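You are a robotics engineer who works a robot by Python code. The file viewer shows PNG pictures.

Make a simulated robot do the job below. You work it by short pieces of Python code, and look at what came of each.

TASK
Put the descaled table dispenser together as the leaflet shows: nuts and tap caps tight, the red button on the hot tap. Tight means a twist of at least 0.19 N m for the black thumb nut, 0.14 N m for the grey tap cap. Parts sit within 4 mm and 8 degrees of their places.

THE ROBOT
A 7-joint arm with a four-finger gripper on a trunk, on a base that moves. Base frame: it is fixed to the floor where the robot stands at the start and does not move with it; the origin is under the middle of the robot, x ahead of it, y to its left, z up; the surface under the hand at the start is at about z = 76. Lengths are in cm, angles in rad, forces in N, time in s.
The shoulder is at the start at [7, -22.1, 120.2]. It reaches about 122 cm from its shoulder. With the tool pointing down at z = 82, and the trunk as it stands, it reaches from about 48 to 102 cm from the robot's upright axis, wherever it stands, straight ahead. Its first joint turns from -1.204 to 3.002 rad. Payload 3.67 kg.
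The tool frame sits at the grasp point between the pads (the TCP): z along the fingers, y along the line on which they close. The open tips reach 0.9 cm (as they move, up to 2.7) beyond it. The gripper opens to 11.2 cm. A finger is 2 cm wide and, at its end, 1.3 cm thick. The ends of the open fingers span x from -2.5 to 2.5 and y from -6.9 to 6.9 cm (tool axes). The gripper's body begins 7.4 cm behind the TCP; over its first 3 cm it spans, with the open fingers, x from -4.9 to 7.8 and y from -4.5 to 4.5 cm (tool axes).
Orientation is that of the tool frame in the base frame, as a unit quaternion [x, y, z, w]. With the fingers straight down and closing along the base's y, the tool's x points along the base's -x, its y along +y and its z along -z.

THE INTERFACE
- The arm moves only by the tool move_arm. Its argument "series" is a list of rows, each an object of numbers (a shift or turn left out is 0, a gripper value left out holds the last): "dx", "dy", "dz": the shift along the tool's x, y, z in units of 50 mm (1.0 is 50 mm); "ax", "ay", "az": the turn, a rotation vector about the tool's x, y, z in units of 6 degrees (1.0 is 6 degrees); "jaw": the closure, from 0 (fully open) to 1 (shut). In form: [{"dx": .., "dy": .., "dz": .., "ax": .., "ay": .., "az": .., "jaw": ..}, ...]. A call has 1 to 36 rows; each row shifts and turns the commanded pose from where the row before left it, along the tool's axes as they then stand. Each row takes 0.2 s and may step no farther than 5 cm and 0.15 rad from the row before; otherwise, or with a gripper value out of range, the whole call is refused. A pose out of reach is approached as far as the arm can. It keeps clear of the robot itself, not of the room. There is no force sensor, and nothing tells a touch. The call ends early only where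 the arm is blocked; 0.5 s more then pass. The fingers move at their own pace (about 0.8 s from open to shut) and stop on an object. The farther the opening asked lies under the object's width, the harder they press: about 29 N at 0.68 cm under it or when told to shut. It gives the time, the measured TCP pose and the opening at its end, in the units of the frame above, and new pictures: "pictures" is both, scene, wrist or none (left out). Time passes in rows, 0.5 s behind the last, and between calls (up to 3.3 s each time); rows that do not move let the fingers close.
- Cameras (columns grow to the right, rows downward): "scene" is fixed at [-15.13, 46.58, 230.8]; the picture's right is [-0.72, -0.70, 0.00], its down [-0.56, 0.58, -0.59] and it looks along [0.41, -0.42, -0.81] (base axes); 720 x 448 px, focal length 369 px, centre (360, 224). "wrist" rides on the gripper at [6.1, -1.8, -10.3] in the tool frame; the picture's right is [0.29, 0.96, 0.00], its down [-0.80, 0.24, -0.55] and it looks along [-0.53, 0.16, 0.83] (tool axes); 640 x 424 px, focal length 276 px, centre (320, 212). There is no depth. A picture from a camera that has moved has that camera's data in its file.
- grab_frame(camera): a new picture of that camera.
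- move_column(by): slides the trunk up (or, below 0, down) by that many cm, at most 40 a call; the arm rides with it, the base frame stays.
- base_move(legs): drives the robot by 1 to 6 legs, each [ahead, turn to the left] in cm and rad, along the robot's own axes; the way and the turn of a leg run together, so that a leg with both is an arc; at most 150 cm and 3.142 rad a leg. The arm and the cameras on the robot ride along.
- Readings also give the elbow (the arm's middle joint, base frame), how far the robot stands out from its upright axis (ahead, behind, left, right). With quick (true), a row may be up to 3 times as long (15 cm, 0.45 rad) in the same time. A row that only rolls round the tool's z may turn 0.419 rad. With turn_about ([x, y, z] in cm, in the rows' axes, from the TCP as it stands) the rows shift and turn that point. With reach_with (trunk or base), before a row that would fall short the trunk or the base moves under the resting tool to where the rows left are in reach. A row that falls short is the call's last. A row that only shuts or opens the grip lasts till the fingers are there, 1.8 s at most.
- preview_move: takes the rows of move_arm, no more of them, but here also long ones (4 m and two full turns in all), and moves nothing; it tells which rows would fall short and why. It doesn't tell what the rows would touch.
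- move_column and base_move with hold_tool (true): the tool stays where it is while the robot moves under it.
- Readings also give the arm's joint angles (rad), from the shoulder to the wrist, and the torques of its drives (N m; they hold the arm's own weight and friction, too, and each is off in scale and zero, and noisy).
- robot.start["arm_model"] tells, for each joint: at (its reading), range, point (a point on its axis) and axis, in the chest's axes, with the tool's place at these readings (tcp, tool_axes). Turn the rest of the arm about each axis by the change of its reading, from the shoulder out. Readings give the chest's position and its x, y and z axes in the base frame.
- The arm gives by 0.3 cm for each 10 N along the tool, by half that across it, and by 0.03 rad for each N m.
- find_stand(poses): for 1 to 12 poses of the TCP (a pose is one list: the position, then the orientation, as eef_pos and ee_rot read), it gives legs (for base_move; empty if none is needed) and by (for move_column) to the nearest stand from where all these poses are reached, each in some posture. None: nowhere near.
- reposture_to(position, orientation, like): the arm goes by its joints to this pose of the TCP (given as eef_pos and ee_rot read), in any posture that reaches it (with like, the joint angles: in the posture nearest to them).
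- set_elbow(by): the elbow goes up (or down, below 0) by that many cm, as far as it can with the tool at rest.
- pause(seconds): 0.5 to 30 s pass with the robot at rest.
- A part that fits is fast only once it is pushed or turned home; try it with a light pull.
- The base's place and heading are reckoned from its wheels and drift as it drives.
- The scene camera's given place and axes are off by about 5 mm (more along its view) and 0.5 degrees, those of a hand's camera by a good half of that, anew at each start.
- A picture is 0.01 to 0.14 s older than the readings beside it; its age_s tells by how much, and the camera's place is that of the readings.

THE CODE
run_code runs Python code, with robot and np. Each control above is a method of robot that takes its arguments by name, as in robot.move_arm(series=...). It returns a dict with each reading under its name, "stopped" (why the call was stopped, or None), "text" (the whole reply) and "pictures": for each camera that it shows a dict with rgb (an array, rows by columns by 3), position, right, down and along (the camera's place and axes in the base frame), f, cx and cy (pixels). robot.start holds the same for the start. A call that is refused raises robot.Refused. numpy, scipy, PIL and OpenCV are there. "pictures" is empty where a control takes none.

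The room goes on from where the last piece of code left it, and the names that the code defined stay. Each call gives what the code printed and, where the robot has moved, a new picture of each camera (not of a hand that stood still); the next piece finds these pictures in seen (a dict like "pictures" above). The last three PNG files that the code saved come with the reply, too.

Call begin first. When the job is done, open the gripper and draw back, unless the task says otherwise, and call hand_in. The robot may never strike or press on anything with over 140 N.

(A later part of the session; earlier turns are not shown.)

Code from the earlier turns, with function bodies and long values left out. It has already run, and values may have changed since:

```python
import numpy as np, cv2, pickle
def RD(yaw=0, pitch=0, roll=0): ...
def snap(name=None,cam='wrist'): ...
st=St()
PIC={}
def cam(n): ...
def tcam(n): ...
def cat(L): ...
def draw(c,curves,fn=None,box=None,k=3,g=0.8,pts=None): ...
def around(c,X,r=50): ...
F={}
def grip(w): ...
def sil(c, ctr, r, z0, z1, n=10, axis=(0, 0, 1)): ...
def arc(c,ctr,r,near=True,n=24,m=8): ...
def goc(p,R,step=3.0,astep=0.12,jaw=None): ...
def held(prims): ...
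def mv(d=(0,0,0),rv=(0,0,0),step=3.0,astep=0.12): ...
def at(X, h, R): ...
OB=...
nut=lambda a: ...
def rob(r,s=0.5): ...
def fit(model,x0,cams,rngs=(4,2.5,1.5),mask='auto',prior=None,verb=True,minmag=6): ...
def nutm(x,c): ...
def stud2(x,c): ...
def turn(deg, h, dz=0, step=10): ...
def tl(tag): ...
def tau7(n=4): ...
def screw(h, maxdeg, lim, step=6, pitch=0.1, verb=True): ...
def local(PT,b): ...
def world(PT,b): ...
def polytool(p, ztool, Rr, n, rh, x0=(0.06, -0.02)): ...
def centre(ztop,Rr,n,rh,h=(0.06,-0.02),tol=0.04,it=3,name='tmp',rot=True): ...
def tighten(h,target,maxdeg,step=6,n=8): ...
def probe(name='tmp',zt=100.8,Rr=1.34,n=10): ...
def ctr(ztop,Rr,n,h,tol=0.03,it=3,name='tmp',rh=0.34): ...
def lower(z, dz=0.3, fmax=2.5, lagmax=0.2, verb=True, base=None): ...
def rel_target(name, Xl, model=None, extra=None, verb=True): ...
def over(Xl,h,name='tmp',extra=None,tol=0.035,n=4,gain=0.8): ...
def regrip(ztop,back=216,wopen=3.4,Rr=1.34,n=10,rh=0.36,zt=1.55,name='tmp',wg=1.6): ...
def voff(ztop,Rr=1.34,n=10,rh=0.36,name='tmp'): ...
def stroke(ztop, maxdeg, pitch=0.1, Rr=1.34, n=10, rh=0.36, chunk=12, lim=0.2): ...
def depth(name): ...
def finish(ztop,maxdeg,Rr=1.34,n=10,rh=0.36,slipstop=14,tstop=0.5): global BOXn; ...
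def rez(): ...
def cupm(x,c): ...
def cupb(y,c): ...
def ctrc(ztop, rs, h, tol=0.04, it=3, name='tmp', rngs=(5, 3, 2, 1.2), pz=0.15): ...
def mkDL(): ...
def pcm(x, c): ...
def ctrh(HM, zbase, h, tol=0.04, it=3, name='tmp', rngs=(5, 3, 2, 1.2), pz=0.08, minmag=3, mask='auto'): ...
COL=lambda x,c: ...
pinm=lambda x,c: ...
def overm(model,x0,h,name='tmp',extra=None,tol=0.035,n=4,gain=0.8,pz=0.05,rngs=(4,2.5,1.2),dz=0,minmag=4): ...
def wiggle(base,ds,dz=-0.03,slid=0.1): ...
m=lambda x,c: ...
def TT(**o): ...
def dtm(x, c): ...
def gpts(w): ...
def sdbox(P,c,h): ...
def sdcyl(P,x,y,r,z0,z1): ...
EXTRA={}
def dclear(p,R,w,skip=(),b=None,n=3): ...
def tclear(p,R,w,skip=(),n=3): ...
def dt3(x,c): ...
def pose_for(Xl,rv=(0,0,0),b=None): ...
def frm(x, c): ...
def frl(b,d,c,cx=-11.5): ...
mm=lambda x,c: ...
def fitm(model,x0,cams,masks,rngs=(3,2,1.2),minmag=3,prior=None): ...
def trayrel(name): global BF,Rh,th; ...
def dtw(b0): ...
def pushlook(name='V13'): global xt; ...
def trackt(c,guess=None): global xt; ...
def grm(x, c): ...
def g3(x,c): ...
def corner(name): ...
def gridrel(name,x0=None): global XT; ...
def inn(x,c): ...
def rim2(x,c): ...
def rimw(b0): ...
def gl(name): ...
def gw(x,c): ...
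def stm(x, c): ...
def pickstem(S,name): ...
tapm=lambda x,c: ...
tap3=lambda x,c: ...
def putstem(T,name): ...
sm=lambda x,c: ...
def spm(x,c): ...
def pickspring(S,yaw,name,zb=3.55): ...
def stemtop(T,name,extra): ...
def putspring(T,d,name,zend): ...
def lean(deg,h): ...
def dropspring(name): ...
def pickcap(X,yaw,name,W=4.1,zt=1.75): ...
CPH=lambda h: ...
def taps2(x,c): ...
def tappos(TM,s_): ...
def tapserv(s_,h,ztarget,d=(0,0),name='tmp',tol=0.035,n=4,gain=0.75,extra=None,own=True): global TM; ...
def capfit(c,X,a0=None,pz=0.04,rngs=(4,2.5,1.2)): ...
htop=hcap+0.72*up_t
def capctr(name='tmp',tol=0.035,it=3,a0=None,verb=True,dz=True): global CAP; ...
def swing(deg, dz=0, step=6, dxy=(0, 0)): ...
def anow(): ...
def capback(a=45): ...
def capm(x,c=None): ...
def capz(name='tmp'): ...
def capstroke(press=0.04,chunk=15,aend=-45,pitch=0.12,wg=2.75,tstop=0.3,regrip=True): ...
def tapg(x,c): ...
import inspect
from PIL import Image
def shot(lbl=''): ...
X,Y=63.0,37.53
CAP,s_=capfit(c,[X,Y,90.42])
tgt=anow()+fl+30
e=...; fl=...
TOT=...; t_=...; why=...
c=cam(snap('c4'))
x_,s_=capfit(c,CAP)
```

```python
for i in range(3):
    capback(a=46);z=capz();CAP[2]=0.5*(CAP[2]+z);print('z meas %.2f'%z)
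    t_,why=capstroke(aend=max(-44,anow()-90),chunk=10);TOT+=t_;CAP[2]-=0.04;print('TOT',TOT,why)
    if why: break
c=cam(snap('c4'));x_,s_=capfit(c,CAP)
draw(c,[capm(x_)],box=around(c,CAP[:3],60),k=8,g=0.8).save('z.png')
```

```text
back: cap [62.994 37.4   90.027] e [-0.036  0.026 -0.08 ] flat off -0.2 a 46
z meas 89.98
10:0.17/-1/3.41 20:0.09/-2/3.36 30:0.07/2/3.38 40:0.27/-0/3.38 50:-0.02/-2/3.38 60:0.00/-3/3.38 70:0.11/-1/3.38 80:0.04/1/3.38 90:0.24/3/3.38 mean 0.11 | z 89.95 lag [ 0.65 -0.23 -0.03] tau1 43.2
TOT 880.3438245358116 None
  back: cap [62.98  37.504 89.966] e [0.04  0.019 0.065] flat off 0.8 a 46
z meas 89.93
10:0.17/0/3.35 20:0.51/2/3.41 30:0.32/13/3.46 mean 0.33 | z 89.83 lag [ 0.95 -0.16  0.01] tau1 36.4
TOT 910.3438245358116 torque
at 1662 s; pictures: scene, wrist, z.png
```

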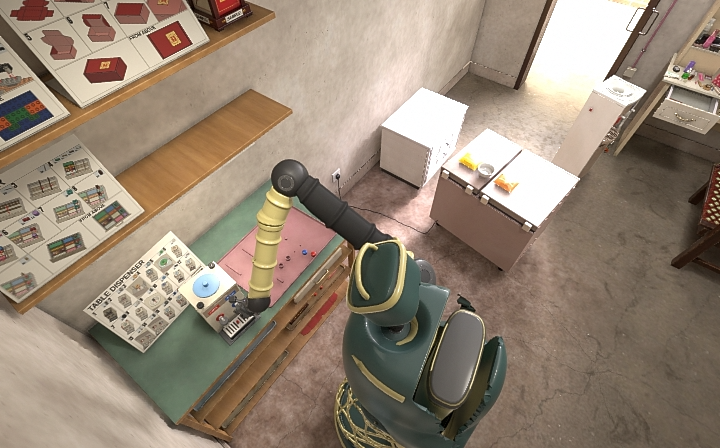

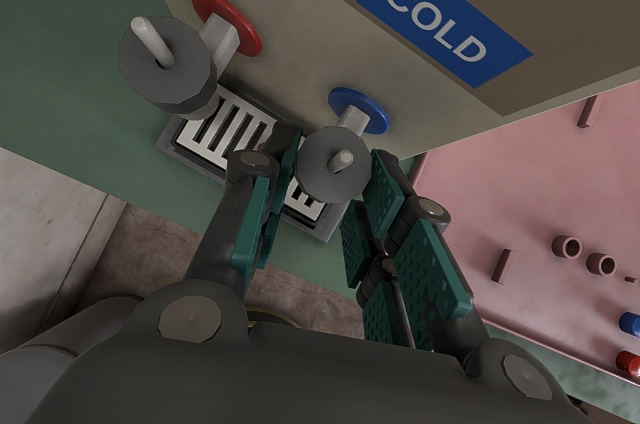

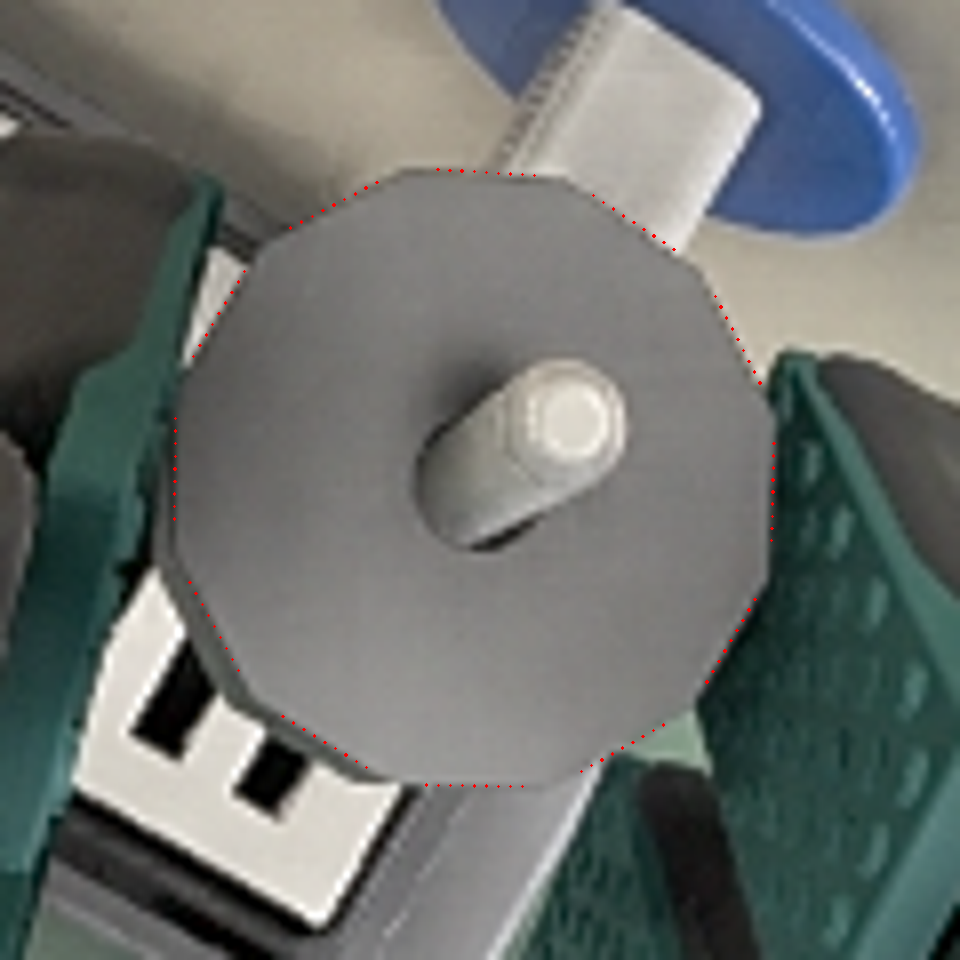

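```python
mv([0,0,0.06]);grip(4.2);swing(anow())
c=cam(snap('c5'));x_,s_=capfit(c,CAP,pz=0.5);print(x_,s_);CAPC=x_.copy()
mv([-0.6,0,1.6],step=0.8);mv([-1.5,0,2.5],step=1.2);rez();print(st.p,st.cp)
c=cam(snap('c6'))
xc_,s1=capfit(c,CAPC,pz=0.5);xh_,s2=capfit(c,[62.55,45.5,89.92],pz=0.5);print(xc_,s1,xh_,s2)
draw(c,[capm(xc_),capm(xh_)],box=around(c,(xc_[:3]+xh_[:3])/2,130),k=4,g=0.8).save('z.png')
```

```text
[62.97  37.497 89.894  0.3  ] 0.20667374867452643
rezero [ 0.626 -0.227 -0.056] [ 1.281 -6.065  9.822]
[58.6  37.37 93.87] [58.615 37.42  93.92 ]
[62.944 37.391 89.816  0.305] 0.2524816128058803 [62.485 45.417 89.766  0.319] 0.21633448830265742
at 1670 s; pictures: scene, wrist, z.png
```

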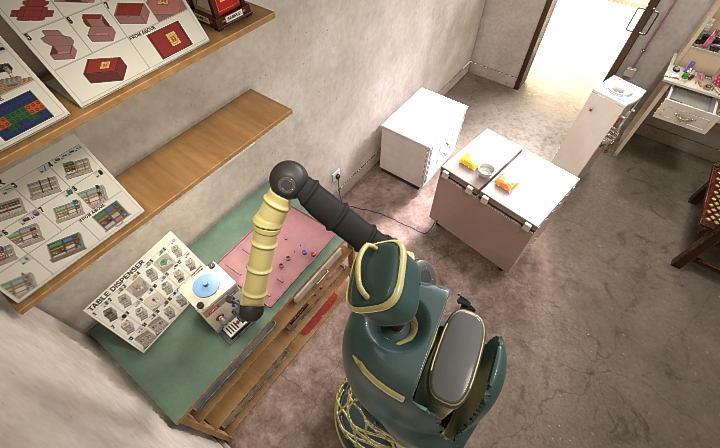

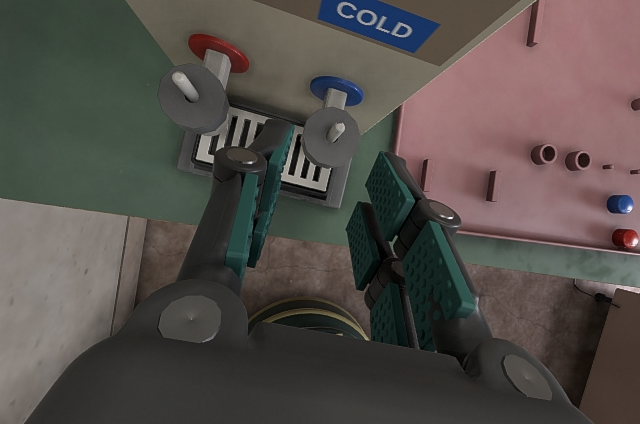

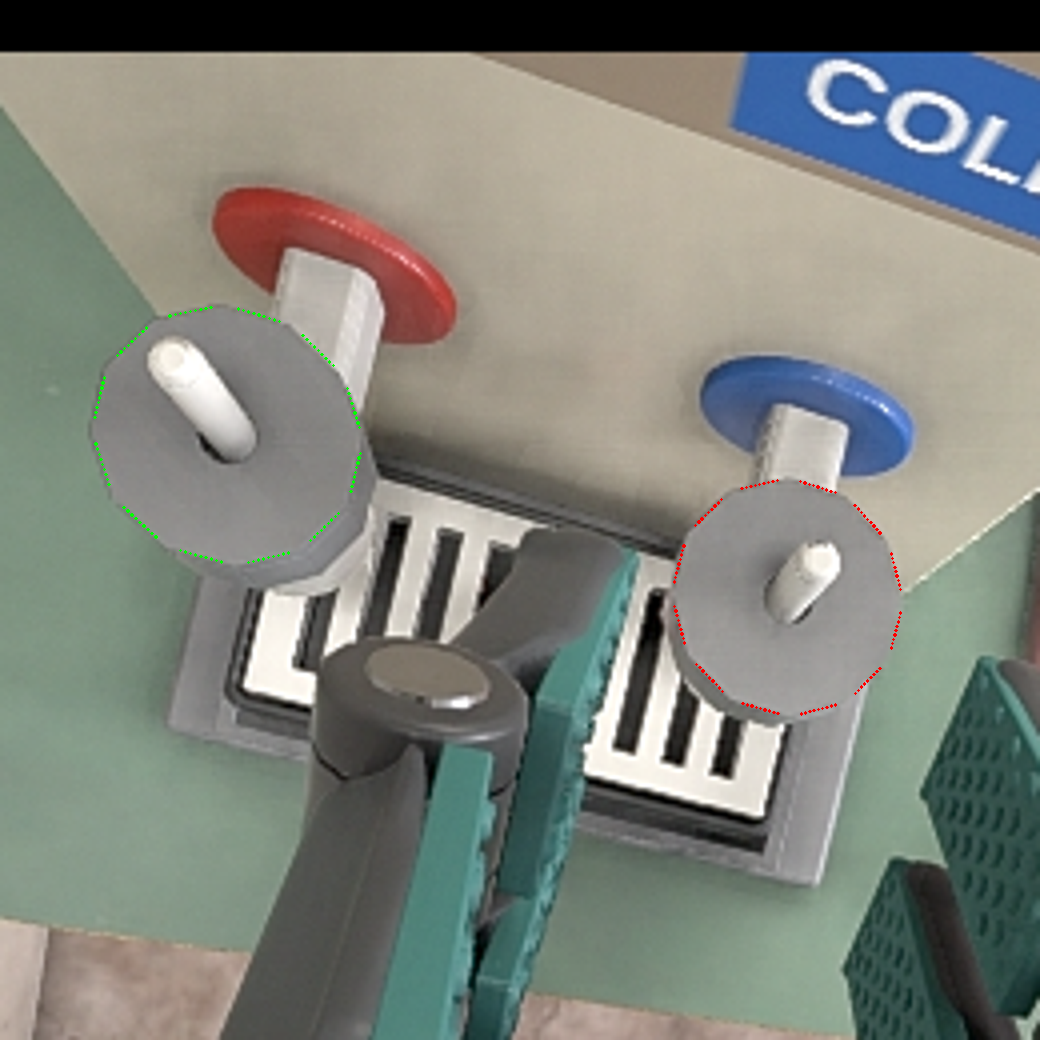

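```python
EXTRA['capC']=(-11.45,-4,1.78,88.45,89.95)
goc([55,Y,99],RD(182.2),2.5);goc([55,Y,99],RD(92),3);goc([55,Y,99],RD(2.2),3)
goc([60,28,98],RD(2.2),3);goc([66,5,94],RD(2.2),3);goc([68,-3,86],RD(2.2),3);rez()
c=cam(snap('b0'))
import os;print([f for f in os.listdir('.') if f.endswith('.png')])
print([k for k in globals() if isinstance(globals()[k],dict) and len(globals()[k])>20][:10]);print(OB)
Image.fromarray(c['rgb']).resize((1280,848),Image.LANCZOS).save('w.png')
```

```text
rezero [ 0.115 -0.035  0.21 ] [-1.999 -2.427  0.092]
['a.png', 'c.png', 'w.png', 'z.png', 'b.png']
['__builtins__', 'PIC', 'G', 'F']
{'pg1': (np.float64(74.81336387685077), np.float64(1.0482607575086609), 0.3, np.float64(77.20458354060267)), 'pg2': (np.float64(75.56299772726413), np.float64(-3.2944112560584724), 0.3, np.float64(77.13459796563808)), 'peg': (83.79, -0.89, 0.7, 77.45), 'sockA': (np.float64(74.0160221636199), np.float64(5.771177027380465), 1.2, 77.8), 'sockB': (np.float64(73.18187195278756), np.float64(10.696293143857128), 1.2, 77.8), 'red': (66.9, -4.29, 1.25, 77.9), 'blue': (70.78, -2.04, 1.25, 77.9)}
at 1686 s; pictures: scene, wrist, w.png
```

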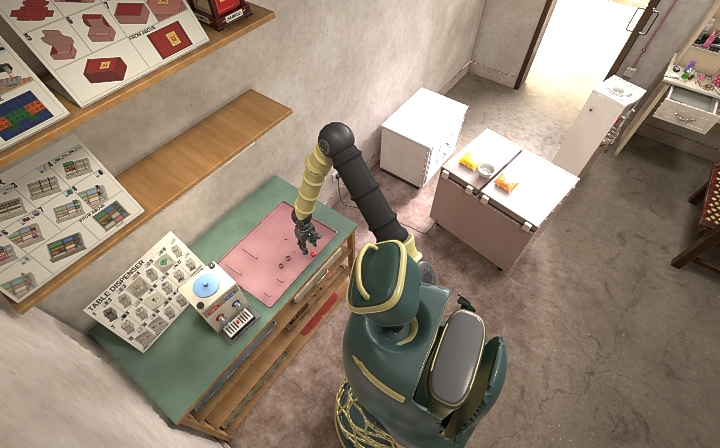

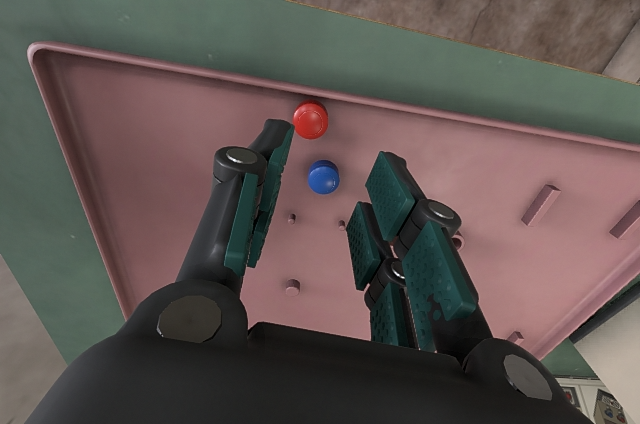

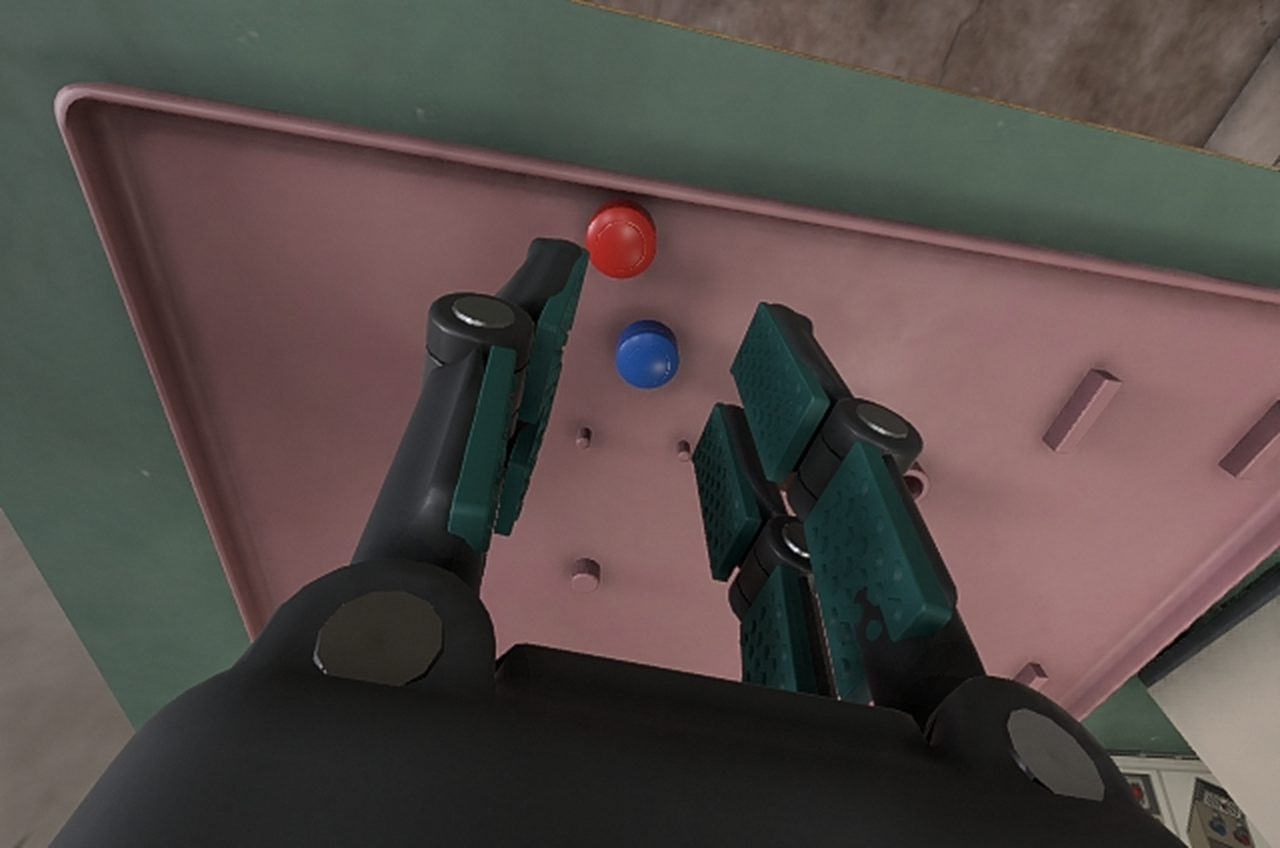

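```python
print(list(PIC.keys()))
print({k:v for k,v in F.items() if k in('tray','red','blue','leaf','leaflet')}); print(list(F.keys()))
draw(c,[],box=(270,85,370,205),k=9,g=0.8).save('z.png')
```

```text
['L0', 'L1', 'L2', 'L3', 'L4', 'D0', 'D1', 'D2', 'D3', 'D4', 'T0', 'T1', 'T2', 'T3', 'T4', 'T5', 'U0', 'U1', 'U2', 'U3', 'U4', 'U5', 'U6', 'U7', 'U8', 'J20', 'J40', 'J60', 'J80', 'J90', 'J100', 'H0', 'H1', 'H2', 'H3', 'H4', 'H5', 'H6', 'H7', 'H8', 'H9', 'H10', 'H11', 'R0', 'R1', 'R2', 'R3', 'R4', 'R5', 'R6', 'R7', 'R8', 'R9', 'R10', 'C0', 'C1', 'C2', 'C3', 'C4', 'C5', 'C6', 'C7', 'G0', 'G1', 'G2', 'G3', 'G4', 'G5', 'G6', 'G7', 'G8', 'G9', 'S0', 'S1', 'S2', 'S3', 'P0', 'P1', 'P2', 'P3', 'P4', 'P5', 'P6', 'P7', 'P8', 'P9', 'P10', 'N0', 'N1', 'N2', 'N3', 'N4', 'N5', 'N6', 'N7', 'N8', 'N9', 'N10', 'N11', 'N12', 'N13', 'N14', 'N15', 'N16', 'N17', 'N18', 'N19', 'N20', 'N21', 'N22', 'tmp', 'N23', 'N24', 'N25', 'N26', 'N27', 'N28', 'N29', 'N30', 'N31', 'N32', 'N33', 'N34', 'N35', 'N36', 'N37', 'N38', 'N39', 'N40', 'N41', 'N42', 'K0', 'K1', 'K2', 'K3', 'K4', 'K5', 'K6', 'K7', 'K8', 'K9', 'Q0', 'Q1', 'Q2', 'Q3', 'Q4', 'Q5', 'Q6', 'Q7', 'Q8', 'Q9', 'Q10', 'B0', 'B1', 'B2', 'B3', 'B4', 'B5', 'B6', 'B7', 'E0', 'E1', 'V0', 'V1', 'V2', 'V3', 'V4', 'V5', 'V6', 'V7', 'V8', 'V9', 'V10', 'V11', 'V12', 'V13', 'V14', 'V15', 'W0', 'W1', 'W2', 'W3', 'W4', 'W5', 'W6', 'W7', 'W8', 'W9', 'W10', 'W11', 'W12', 'W13', 'W14', 'W15', 'Y0', 'Y1', 'Y2a', 'Y2b', 'Y3', 'Y4a', 'Y4b', 'Y4c', 'Y5', 'Y6', 'Y7', 'Y8', 'Y9a', 'Y9b', 'Y10a', 'Y10b', 'Y10c', 'Z0', 'Z1', 'Z2a', 'Z3', 'Z4', 'Z5', 'Z6a', 'Z6b', 'Z6c', 'Z7a', 'Z7b', 'Z8', 'Z9a', 'Z10', 'Z11', 'Z12a', 'Z12b', 'Z12c', 'Z13a', 'Z13b', 'A0', 'A1', 'A2', 'A3', 'A4', 'A5', 'A6', 'A7', 'A8', 'A9', 'A10', 'A11', 'A12', 'A13', 'A14', 'A15', 'A16', 'c0', 'c1',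 'c2', 'c3', 'c4', 'c5', 'c6', 'b0']
{'tray': array([81.876,  6.076,  0.167, 18.182, 24.968, 77.816])}
['coldrim', 'coldhole', 'cuprim', 'cupin', 'lid', 'green', 'ring', 'ringin', 'rim', 'seato', 'seati', 'taph', 'tapc', 'taphi', 'tapci', 'grid', 'plate', 'hot', 'hotin', 'tray', 'capA', 'capAh', 'capB', 'capBh', 'nutA', 'nutAh', 'nutB', 'nutBh', 'cold', 'coldin', 'gknob', 'sF', 'sB', 'pl', 'baf', 'plw', 'sockA', 'sockB', 'stA', 'stB']
at 1686 s; pictures: z.png
```

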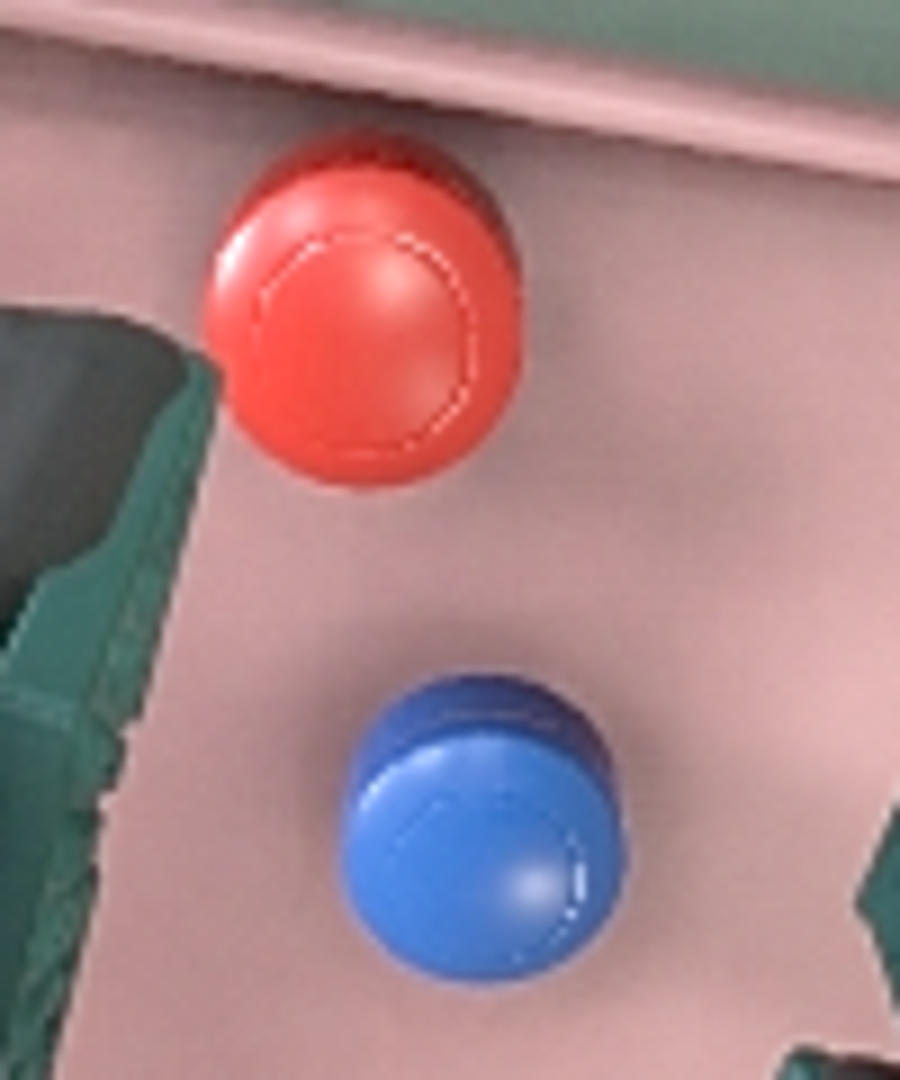

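```python
W=Image.new('RGB',(640*3,424*2))
for i,k in enumerate(['L0','L1','L2','L3','L4']):
    W.paste(Image.fromarray(cam(PIC[k])['rgb']),(640*(i%3),424*(i//3)))
W.save('z.png')
```

```text
at 1686 s; pictures: z.png
```

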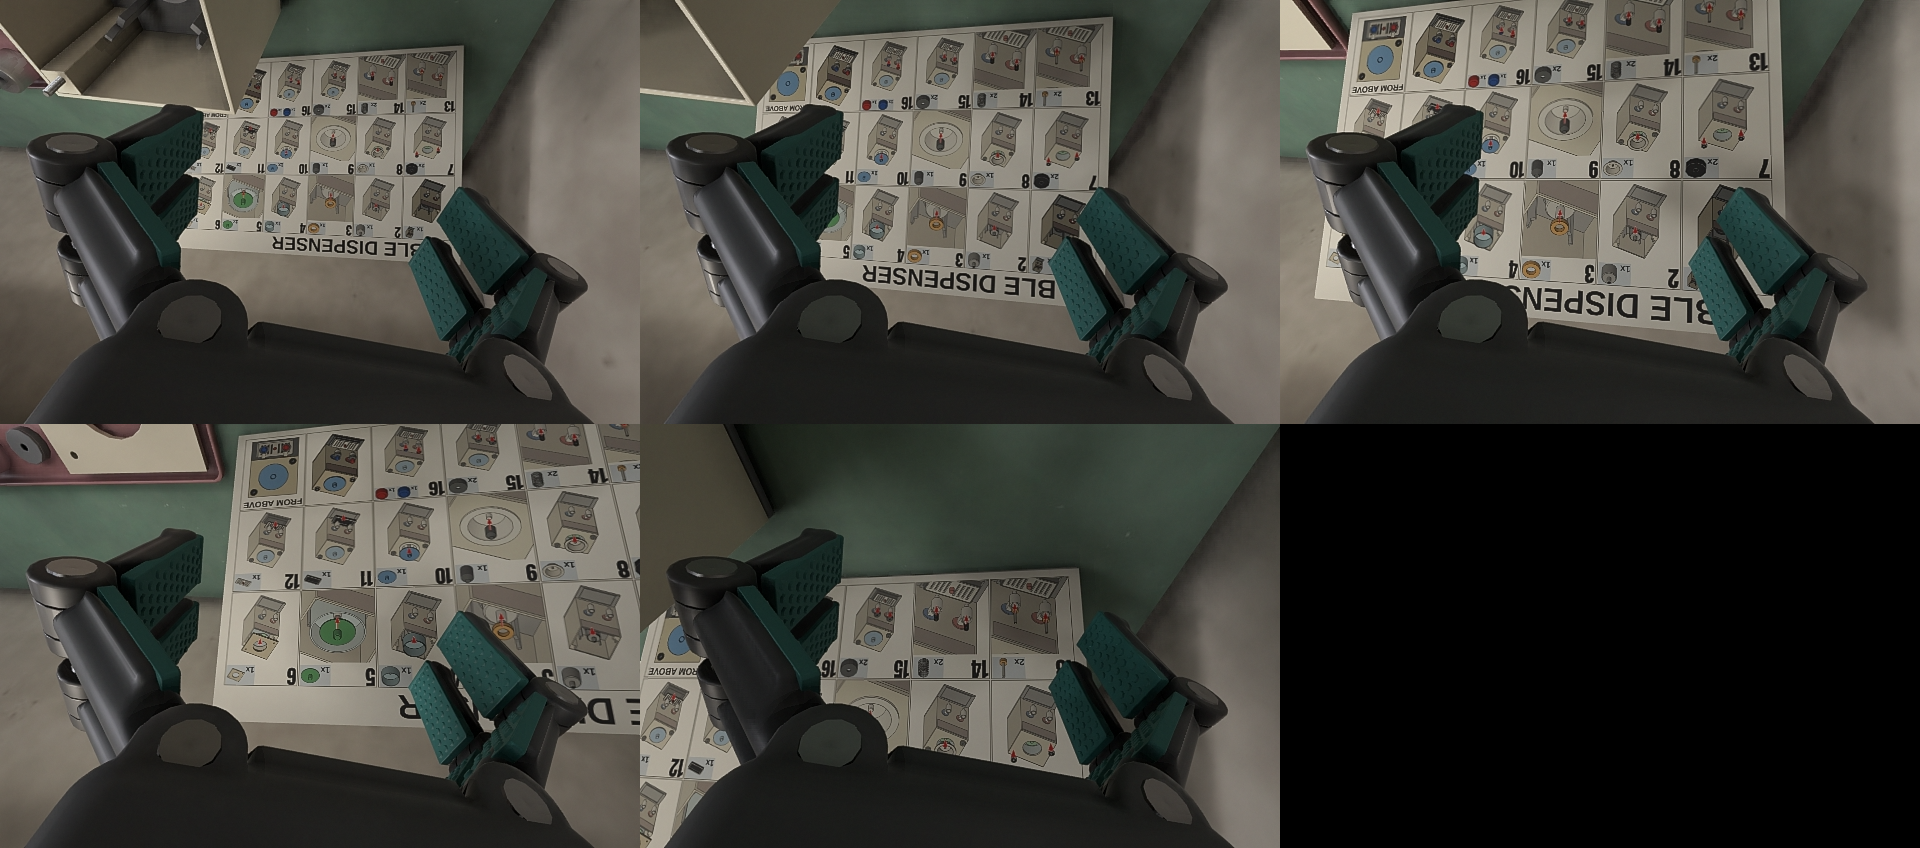

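```python
a=Image.fromarray(cam(PIC['L2'])['rgb']).crop((60,0,260,100)).rotate(180).resize((1600,800),Image.LANCZOS)
b=Image.fromarray(cam(PIC['L3'])['rgb']).crop((240,0,450,90)).rotate(180).resize((1600,686),Image.LANCZOS)
W=Image.new('RGB',(1600,1486));W.paste(a,(0,0));W.paste(b,(0,800));
Image.fromarray((255*(np.array(W)/255.)**0.75).astype('uint8')).save('z.png')
```

```text
at 1686 s; pictures: z.png
```

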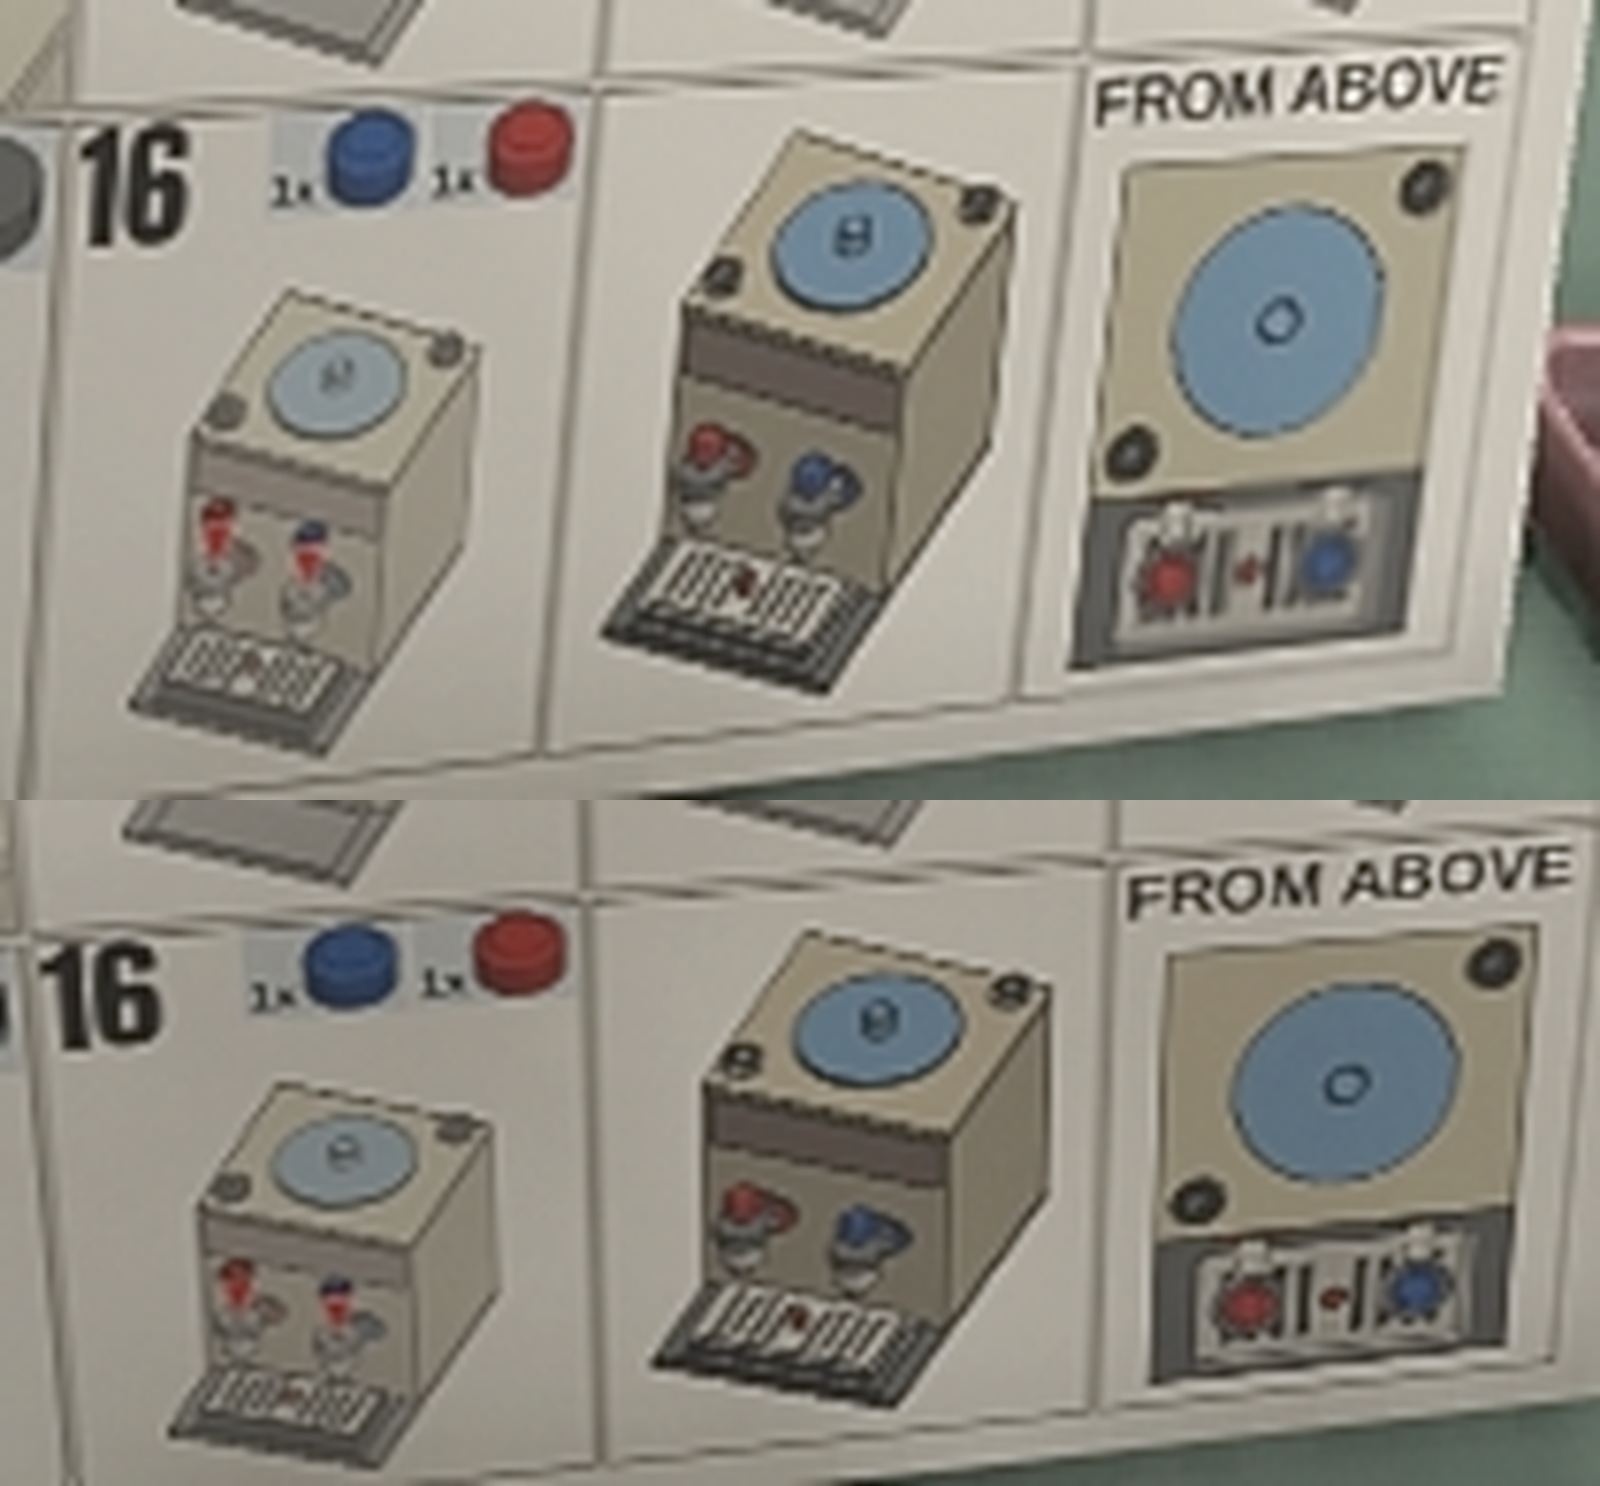

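```python
grip(9)
snap('b1');goc([63,-3,82.5],RD(2.2),2);snap('b2');goc([69,-3.5,82.5],RD(2.2),2);snap('b3')
cs=[cam(k) for k in('b1','b2','b3')]
def btn(x,c,d=None):
    d=BD if d is None else d  # r, shoulder height, r top disc, top height
    q=np.array([x[0],x[1],x[2]])
    return cat([arc(c,q,d[0],True,16),sil(c,q,d[0],q[2]+0.1,q[2]+d[1]-0.1,6),arc(c,q+[0,0,d[1]],d[0],False,16)])
BD=[1.2,1.15,0.8,1.35]
ims=[]
for c in cs:
    for q in([66.9,-4.29,76.56],[70.78,-2.04,76.56]):
        ims.append(draw(c,[btn(q,c)],box=around(c,np.array(q)+[0,0,0.6],32),k=8,g=0.8))
W=Image.new('RGB',(512*3,512*2))
for i,im in enumerate(ims): W.paste(im,(512*(i//2),512*(i%2)))
W.save('z.png')
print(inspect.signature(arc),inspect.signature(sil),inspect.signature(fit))
```

```text
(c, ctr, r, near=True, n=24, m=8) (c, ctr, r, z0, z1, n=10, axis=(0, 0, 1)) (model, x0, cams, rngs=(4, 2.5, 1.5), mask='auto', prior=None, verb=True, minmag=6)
at 1690 s; pictures: scene, wrist, z.png
```

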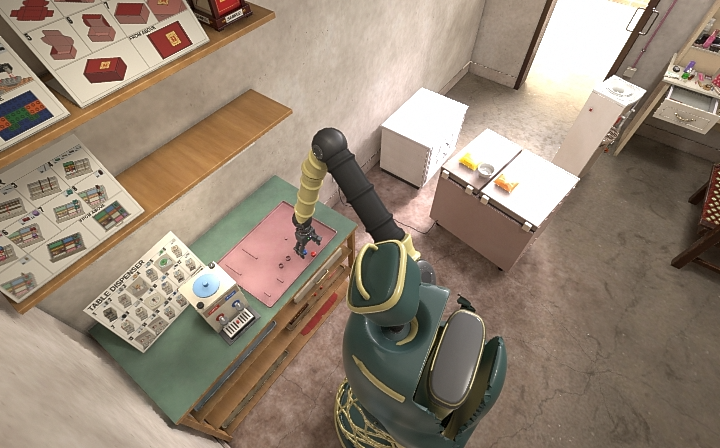

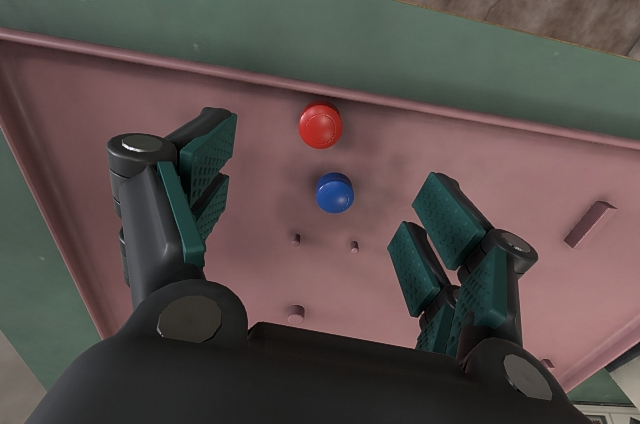

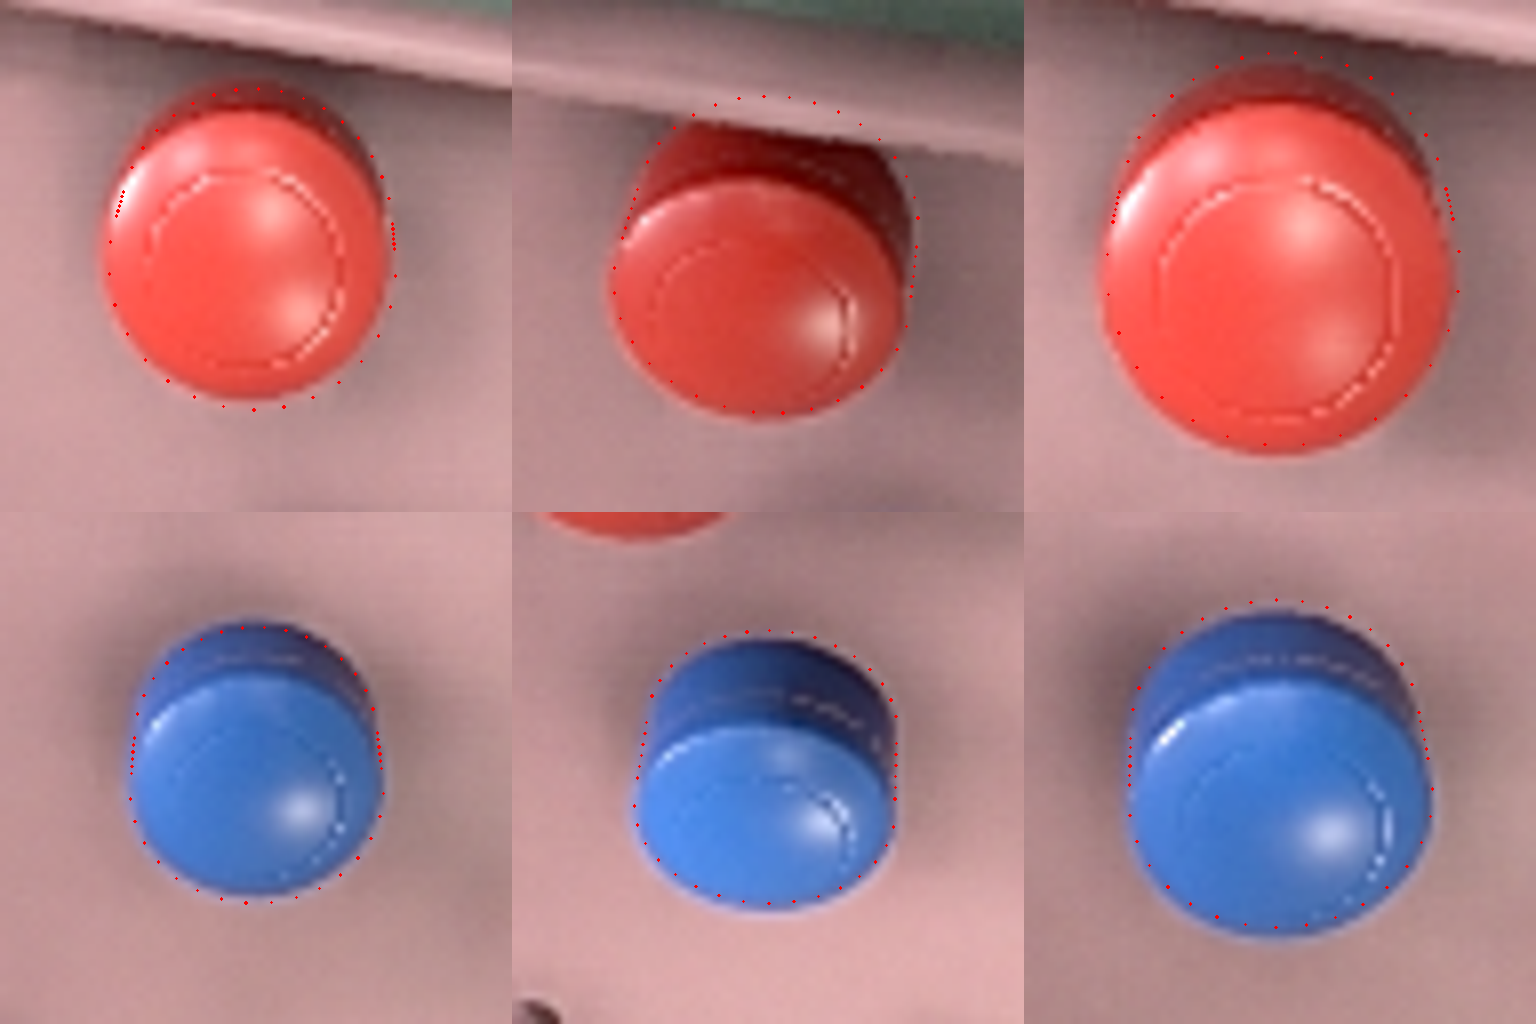

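```python
for c in cs:
    for q in([66.9,-4.29],[70.78,-2.04]):
        m=lambda x,c: btn([x[0],x[1],76.56],c,[x[2],x[3]])
        x=fit(m,[q[0],q[1],1.2,1.15],[c],rngs=(3,2,1.2),minmag=4)
for yaw in (2.2,9.6):
  for hx in (-1.5,0,1.5):
    R=RD(yaw)
    for nm,q in(('red',[66.9,-4.29]),('blue',[70.78,-2.04])):
        P=at([q[0],q[1],76.56],[hx,0,2.75],R);print(yaw,hx,nm,P,tclear(P,R,3.2,skip=(nm,)))
R=RD(3.4)
for hx in(-1.5,-1,0,1.5):
  for nm,q in(('H',[62.52,45.5]),('C',[62.98,37.5])):
    for zb in (91.2,90.3):
      P=at([q[0],q[1],zb],[hx,0,2.75],R);print(hx,nm,zb,P,dclear(P,R,3.2,skip=('stem'+nm,)))
```

```text
fit [67.18  -4.281  1.264 -0.019] n 44 med 0.12 inl 0.98
fit [70.732 -2.069  1.202  1.114] n 44 med 0.06 inl 1.00
fit [66.937 -4.302  1.16   1.262] n 43 med 0.13 inl 0.86
fit [70.87  -2.013  1.19   1.165] n 44 med 0.07 inl 1.00
fit [66.957 -4.31   1.168  1.334] n 44 med 0.11 inl 1.00
fit [70.886 -2.009  1.206  1.129] n 44 med 0.09 inl 1.00
2.2 -1.5 red [65.401 -4.348 79.31 ] [('rim', -0.43), ('floor', 0.15), ('blue', 1.72)]
2.2 -1.5 blue [69.281 -2.098 79.31 ] [('red', -0.72), ('floor', 0.15), ('rim', 0.71)]
2.2 0 red [66.9  -4.29 79.31] [('rim', -0.43), ('floor', 0.15), ('blue', 0.22)]
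2.2 0 blue [70.78 -2.04 79.31] [('floor', 0.15), ('red', 0.17), ('pg1', 1.35)]
2.2 1.5 red [68.399 -4.232 79.31 ] [('blue', -0.72), ('rim', -0.43), ('floor', 0.15)]
2.2 1.5 blue [72.279 -1.982 79.31 ] [('pg1', -0.15), ('floor', 0.15), ('pg2', 0.45)]
9.6 -1.5 red [65.421 -4.54  79.31 ] [('rim', -0.14), ('floor', 0.15), ('blue', 1.95)]
9.6 -1.5 blue [69.301 -2.29  79.31 ] [('red', -0.72), ('floor', 0.15), ('rim', 1.06)]
9.6 0 red [66.9  -4.29 79.31] [('rim', -0.28), ('floor', 0.15), ('blue', 0.45)]
9.6 0 blue [70.78 -2.04 79.31] [('floor', 0.15), ('red', 0.4), ('pg1', 1.7)]
9.6 1.5 red [68.379 -4.04  79.31 ] [('blue', -0.72), ('rim', -0.14), ('floor', 0.15)]
9.6 1.5 blue [72.259 -1.79  79.31 ] [('floor', 0.15), ('pg1', 0.21), ('pg2', 0.22)]
-1.5 H 91.2 [61.023 45.411 93.95 ] [('nut', 1.24), ('capH', 1.4), ('tapH', 1.73)]
-1.5 H 90.3 [61.023 45.411 93.05 ] [('capH', 0.5), ('tapH', 0.86), ('nut', 1.13)]
-1.5 C 91.2 [61.483 37.411 93.95 ] [('capC', 1.4), ('tapC', 1.73), ('body', 2.03)]
-1.5 C 90.3 [61.483 37.411 93.05 ] [('capC', 0.5), ('tapC', 0.85), ('body', 1.2)]
-1 H 91.2 [61.522 45.441 93.95 ] [('nut', 0.81), ('capH', 1.4), ('tapH', 1.73)]
-1 H 90.3 [61.522 45.441 93.05 ] [('capH', 0.5), ('nut', 0.63), ('tapH', 0.85)]
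-1 C 91.2 [61.982 37.441 93.95 ] [('capC', 1.4), ('tapC', 1.72), ('body', 1.95)]
-1 C 90.3 [61.982 37.441 93.05 ] [('capC', 0.5), ('tapC', 0.84), ('body', 1.05)]
0 H 91.2 [62.52 45.5  93.95] [('nut', 0.5), ('body', 1.21), ('capH', 1.4)]
0 H 90.3 [62.52 45.5  93.05] [('nut', -0.35), ('capH', 0.5), ('tapH', 0.87)]
0 C 91.2 [62.98 37.5  93.95] [('body', 1.23), ('capC', 1.4), ('tapC', 1.73)]
0 C 90.3 [62.98 37.5  93.05] [('capC', 0.5), ('tapC', 0.86), ('body', 1.05)]
1.5 H 91.2 [64.017 45.589 93.95 ] [('body', -0.29), ('nut', 0.27), ('lid', 1.25)]
1.5 H 90.3 [64.017 45.589 93.05 ] [('nut', -0.4), ('body', -0.29), ('lid', 0.35)]
1.5 C 91.2 [64.477 37.589 93.95 ] [('body', -0.27), ('lid', 1.25), ('capC', 1.4)]
1.5 C 90.3 [64.477 37.589 93.05 ] [('body', -0.27), ('lid', 0.35), ('capC', 0.5)]
at 1690 s; pictures: none, as the robot has not moved
```

```python
BD=[1.2,1.14,0.8,1.35]
QB=np.array([70.85,-2.02,76.56]);QR=np.array([66.93,-4.30,76.56])
for yaw in range(-90,220,15):
    R=RD(yaw);P=at(QB,[-1.5,0,2.75],R);P2=at(QR,[-1.5,0,2.75],R)
    print(yaw,tclear(P,R,3.2,skip=('blue','floor'),n=2),'| red',tclear(P2,R,3.2,skip=('blue','red','floor'),n=2))
print(st.q)
```

```text
-90 [('red', 0.37), ('pg1', 0.78)] | red [('rim', -0.43), ('pg1', 4.82)]
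-75 [('red', 0.22), ('pg1', 1.4)] | red [('rim', -0.34), ('pg2', 5.38)]
-60 [('red', 0.39), ('rim', 0.99)] | red [('rim', -0.45), ('pg2', 5.32)]
-45 [('red', 0.21), ('rim', 0.43)] | red [('rim', -0.43), ('pg2', 5.57)]
-30 [('red', -0.22), ('rim', 0.18)] | red [('rim', -0.45), ('pg2', 6.09)]
-15 [('red', -0.72), ('rim', 0.27)] | red [('rim', -0.42), ('pg1', 6.46)]
0 [('red', -0.72), ('rim', 0.7)] | red [('rim', -0.43), ('pg1', 7.0)]
15 [('red', -0.69), ('rim', 0.87)] | red [('rim', -0.39), ('pg2', 7.31)]
30 [('rim', 0.36), ('red', 0.42)] | red [('rim', -0.43), ('pg2', 6.7)]
45 [('red', -0.71), ('rim', 0.17)] | red [('rim', -0.44), ('pg2', 6.02)]
60 [('red', -0.72), ('rim', 0.33)] | red [('rim', -0.43), ('pg2', 5.53)]
75 [('red', -0.72), ('rim', 0.8)] | red [('rim', -0.39), ('pg2', 5.31)]
90 [('red', -0.21), ('pg2', 1.5)] | red [('rim', -0.42), ('pg2', 5.41)]
105 [('red', 0.21), ('pg2', 1.02)] | red [('rim', -0.43), ('pg2', 5.38)]
120 [('pg2', 0.23), ('red', 0.39)] | red [('rim', -0.44), ('pg2', 4.76)]
135 [('pg2', -0.05), ('red', 0.21)] | red [('rim', -0.4), ('pg2', 3.82)]
150 [('red', 0.38), ('pg2', 0.45)] | red [('rim', -0.44), ('pg2', 3.4)]
165 [('pg1', 0.82), ('red', 0.99)] | red [('rim', -0.43), ('pg2', 3.74)]
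180 [('pg1', -0.11), ('pg2', 0.44)] | red [('rim', -0.43), ('pg1', 4.24)]
195 [('pg2', -0.07), ('pg1', 0.27)] | red [('rim', -0.34), ('pg2', 4.26)]
210 [('pg2', 0.25), ('pg1', 1.0)] | red [('rim', -0.38), ('pg2', 3.66)]
[ 2.306  0.34  -0.091  2.046 -0.623 -0.269  0.583]
at 1690 s; pictures: none, as the robot has not moved
```

```python
grip(3.4)
hb=np.array([-1.5,-0.02,2.75])
goc([70,-3,87],RD(2.2),2);goc([70,-3,87],RD(90),3);R=RD(165);goc(at(QB+[0,0,4],hb,R),R,2);rez()
HMb=held([('near',0,1.2),('sil',0.1,1.05,1.2),('far',1.14,1.2)])
p,x=ctrh(HMb,76.56,hb,name='b4');print(st.q)
c=cam(p);tc_=tcam(p)
draw(tc_,[HMb(x,tc_)],box=around(tc_,x[:3]-[0,0,0.5],50),k=8,g=0.8).save('z.png')
```

```text
rezero [-0.024 -0.032 -0.15 ] [ 2.731 -0.447  0.128]
  in tool [-1.49  -0.059  6.618 -0.002 -0.001] zt 6.60 inl 0.88
[ 2.238  0.775  0.3    1.974 -1.328 -0.726 -1.768]
at 1702 s; pictures: scene, wrist, z.png
```

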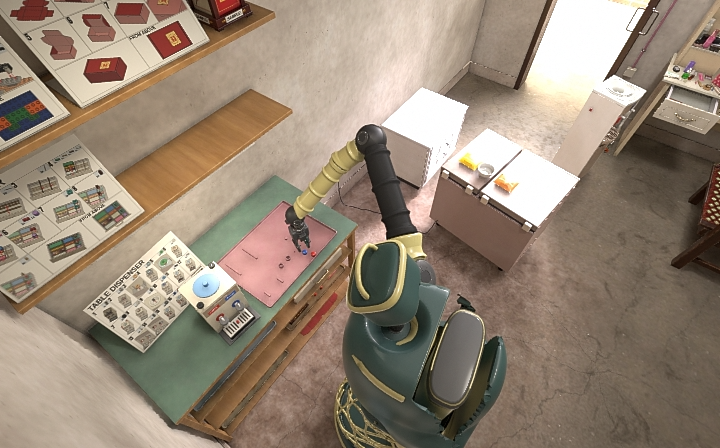

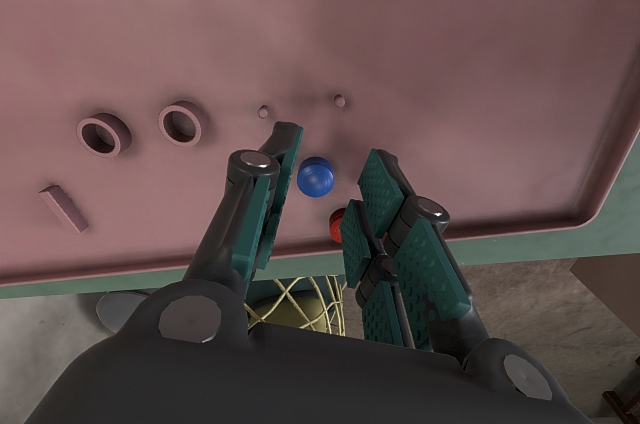

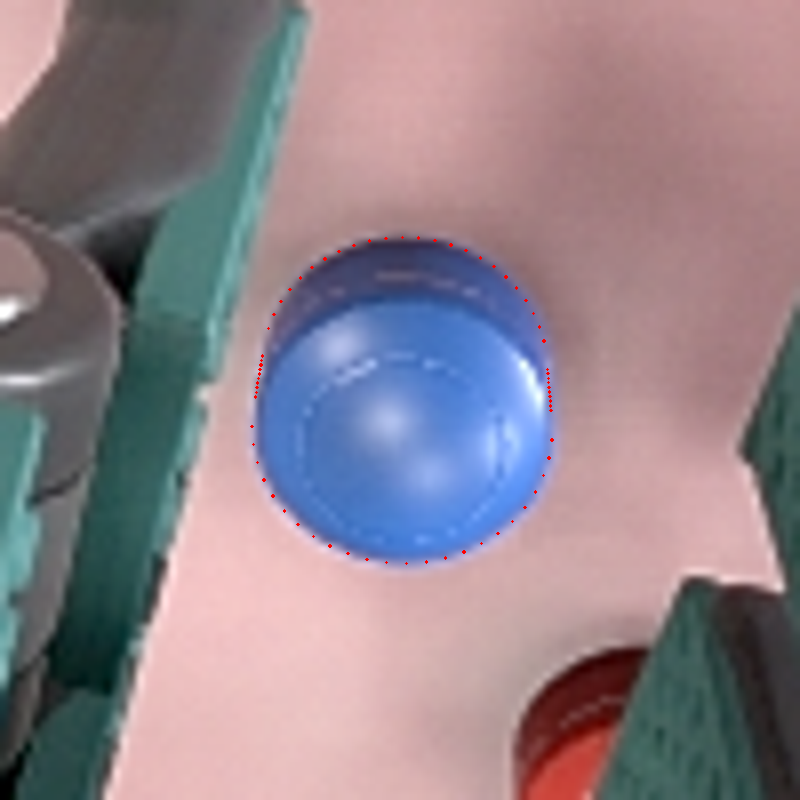

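```python
grip(3.1)
mv([0,0,-2.2],step=1);p,x=ctrh(HMb,76.56,hb,name='b5')
r=lower(st.cp[2]-(x[2]-2.78),dz=0.4)
p,x=ctrh(HMb,76.56,hb,name='b6',it=1,tol=0.06)
grip(2.7);grip(1.75);print('w',st.w)
mv([0,0,3],step=1);print('w',st.w)
p=snap('b7');tc_=tcam(p);x=fit(HMb,x,[tc_],prior=np.array([1,1,.3,.02,.02]),rngs=(3,2,1.2),minmag=3);print(x)
draw(tc_,[HMb(x,tc_)],box=around(tc_,x[:3]-[0,0,0.5],50),k=8,g=0.8).save('z.png')
```

```text
in tool [-1.456 -0.075  4.454 -0.002  0.   ] zt 4.47 inl 0.89
  in tool [-1.552 -0.02   4.437 -0.002  0.002] zt 4.46 inl 1.00
  in tool [-1.538 -0.021  4.456 -0.003  0.001] zt 4.48 inl 0.87
free 80.68/0.12/0.0 80.26/0.10/-0.6 79.82/0.06/0.2 79.40/0.04/0.1 79.29/0.01/-0.3 lag [-0.216  0.076  0.006]
  in tool [-1.409 -0.014  2.719 -0.002  0.001] zt 2.74 inl 1.00
  in tool [-1.493 -0.07   2.731 -0.004  0.001] zt 2.75 inl 0.98
w 2.35
w 2.35
fit [-1.501 -0.026  2.671 -0.004  0.   ] n 19 med 0.04 inl 1.00
[-1.501 -0.026  2.671 -0.004  0.   ]
at 1711 s; pictures: scene, wrist, z.png
```

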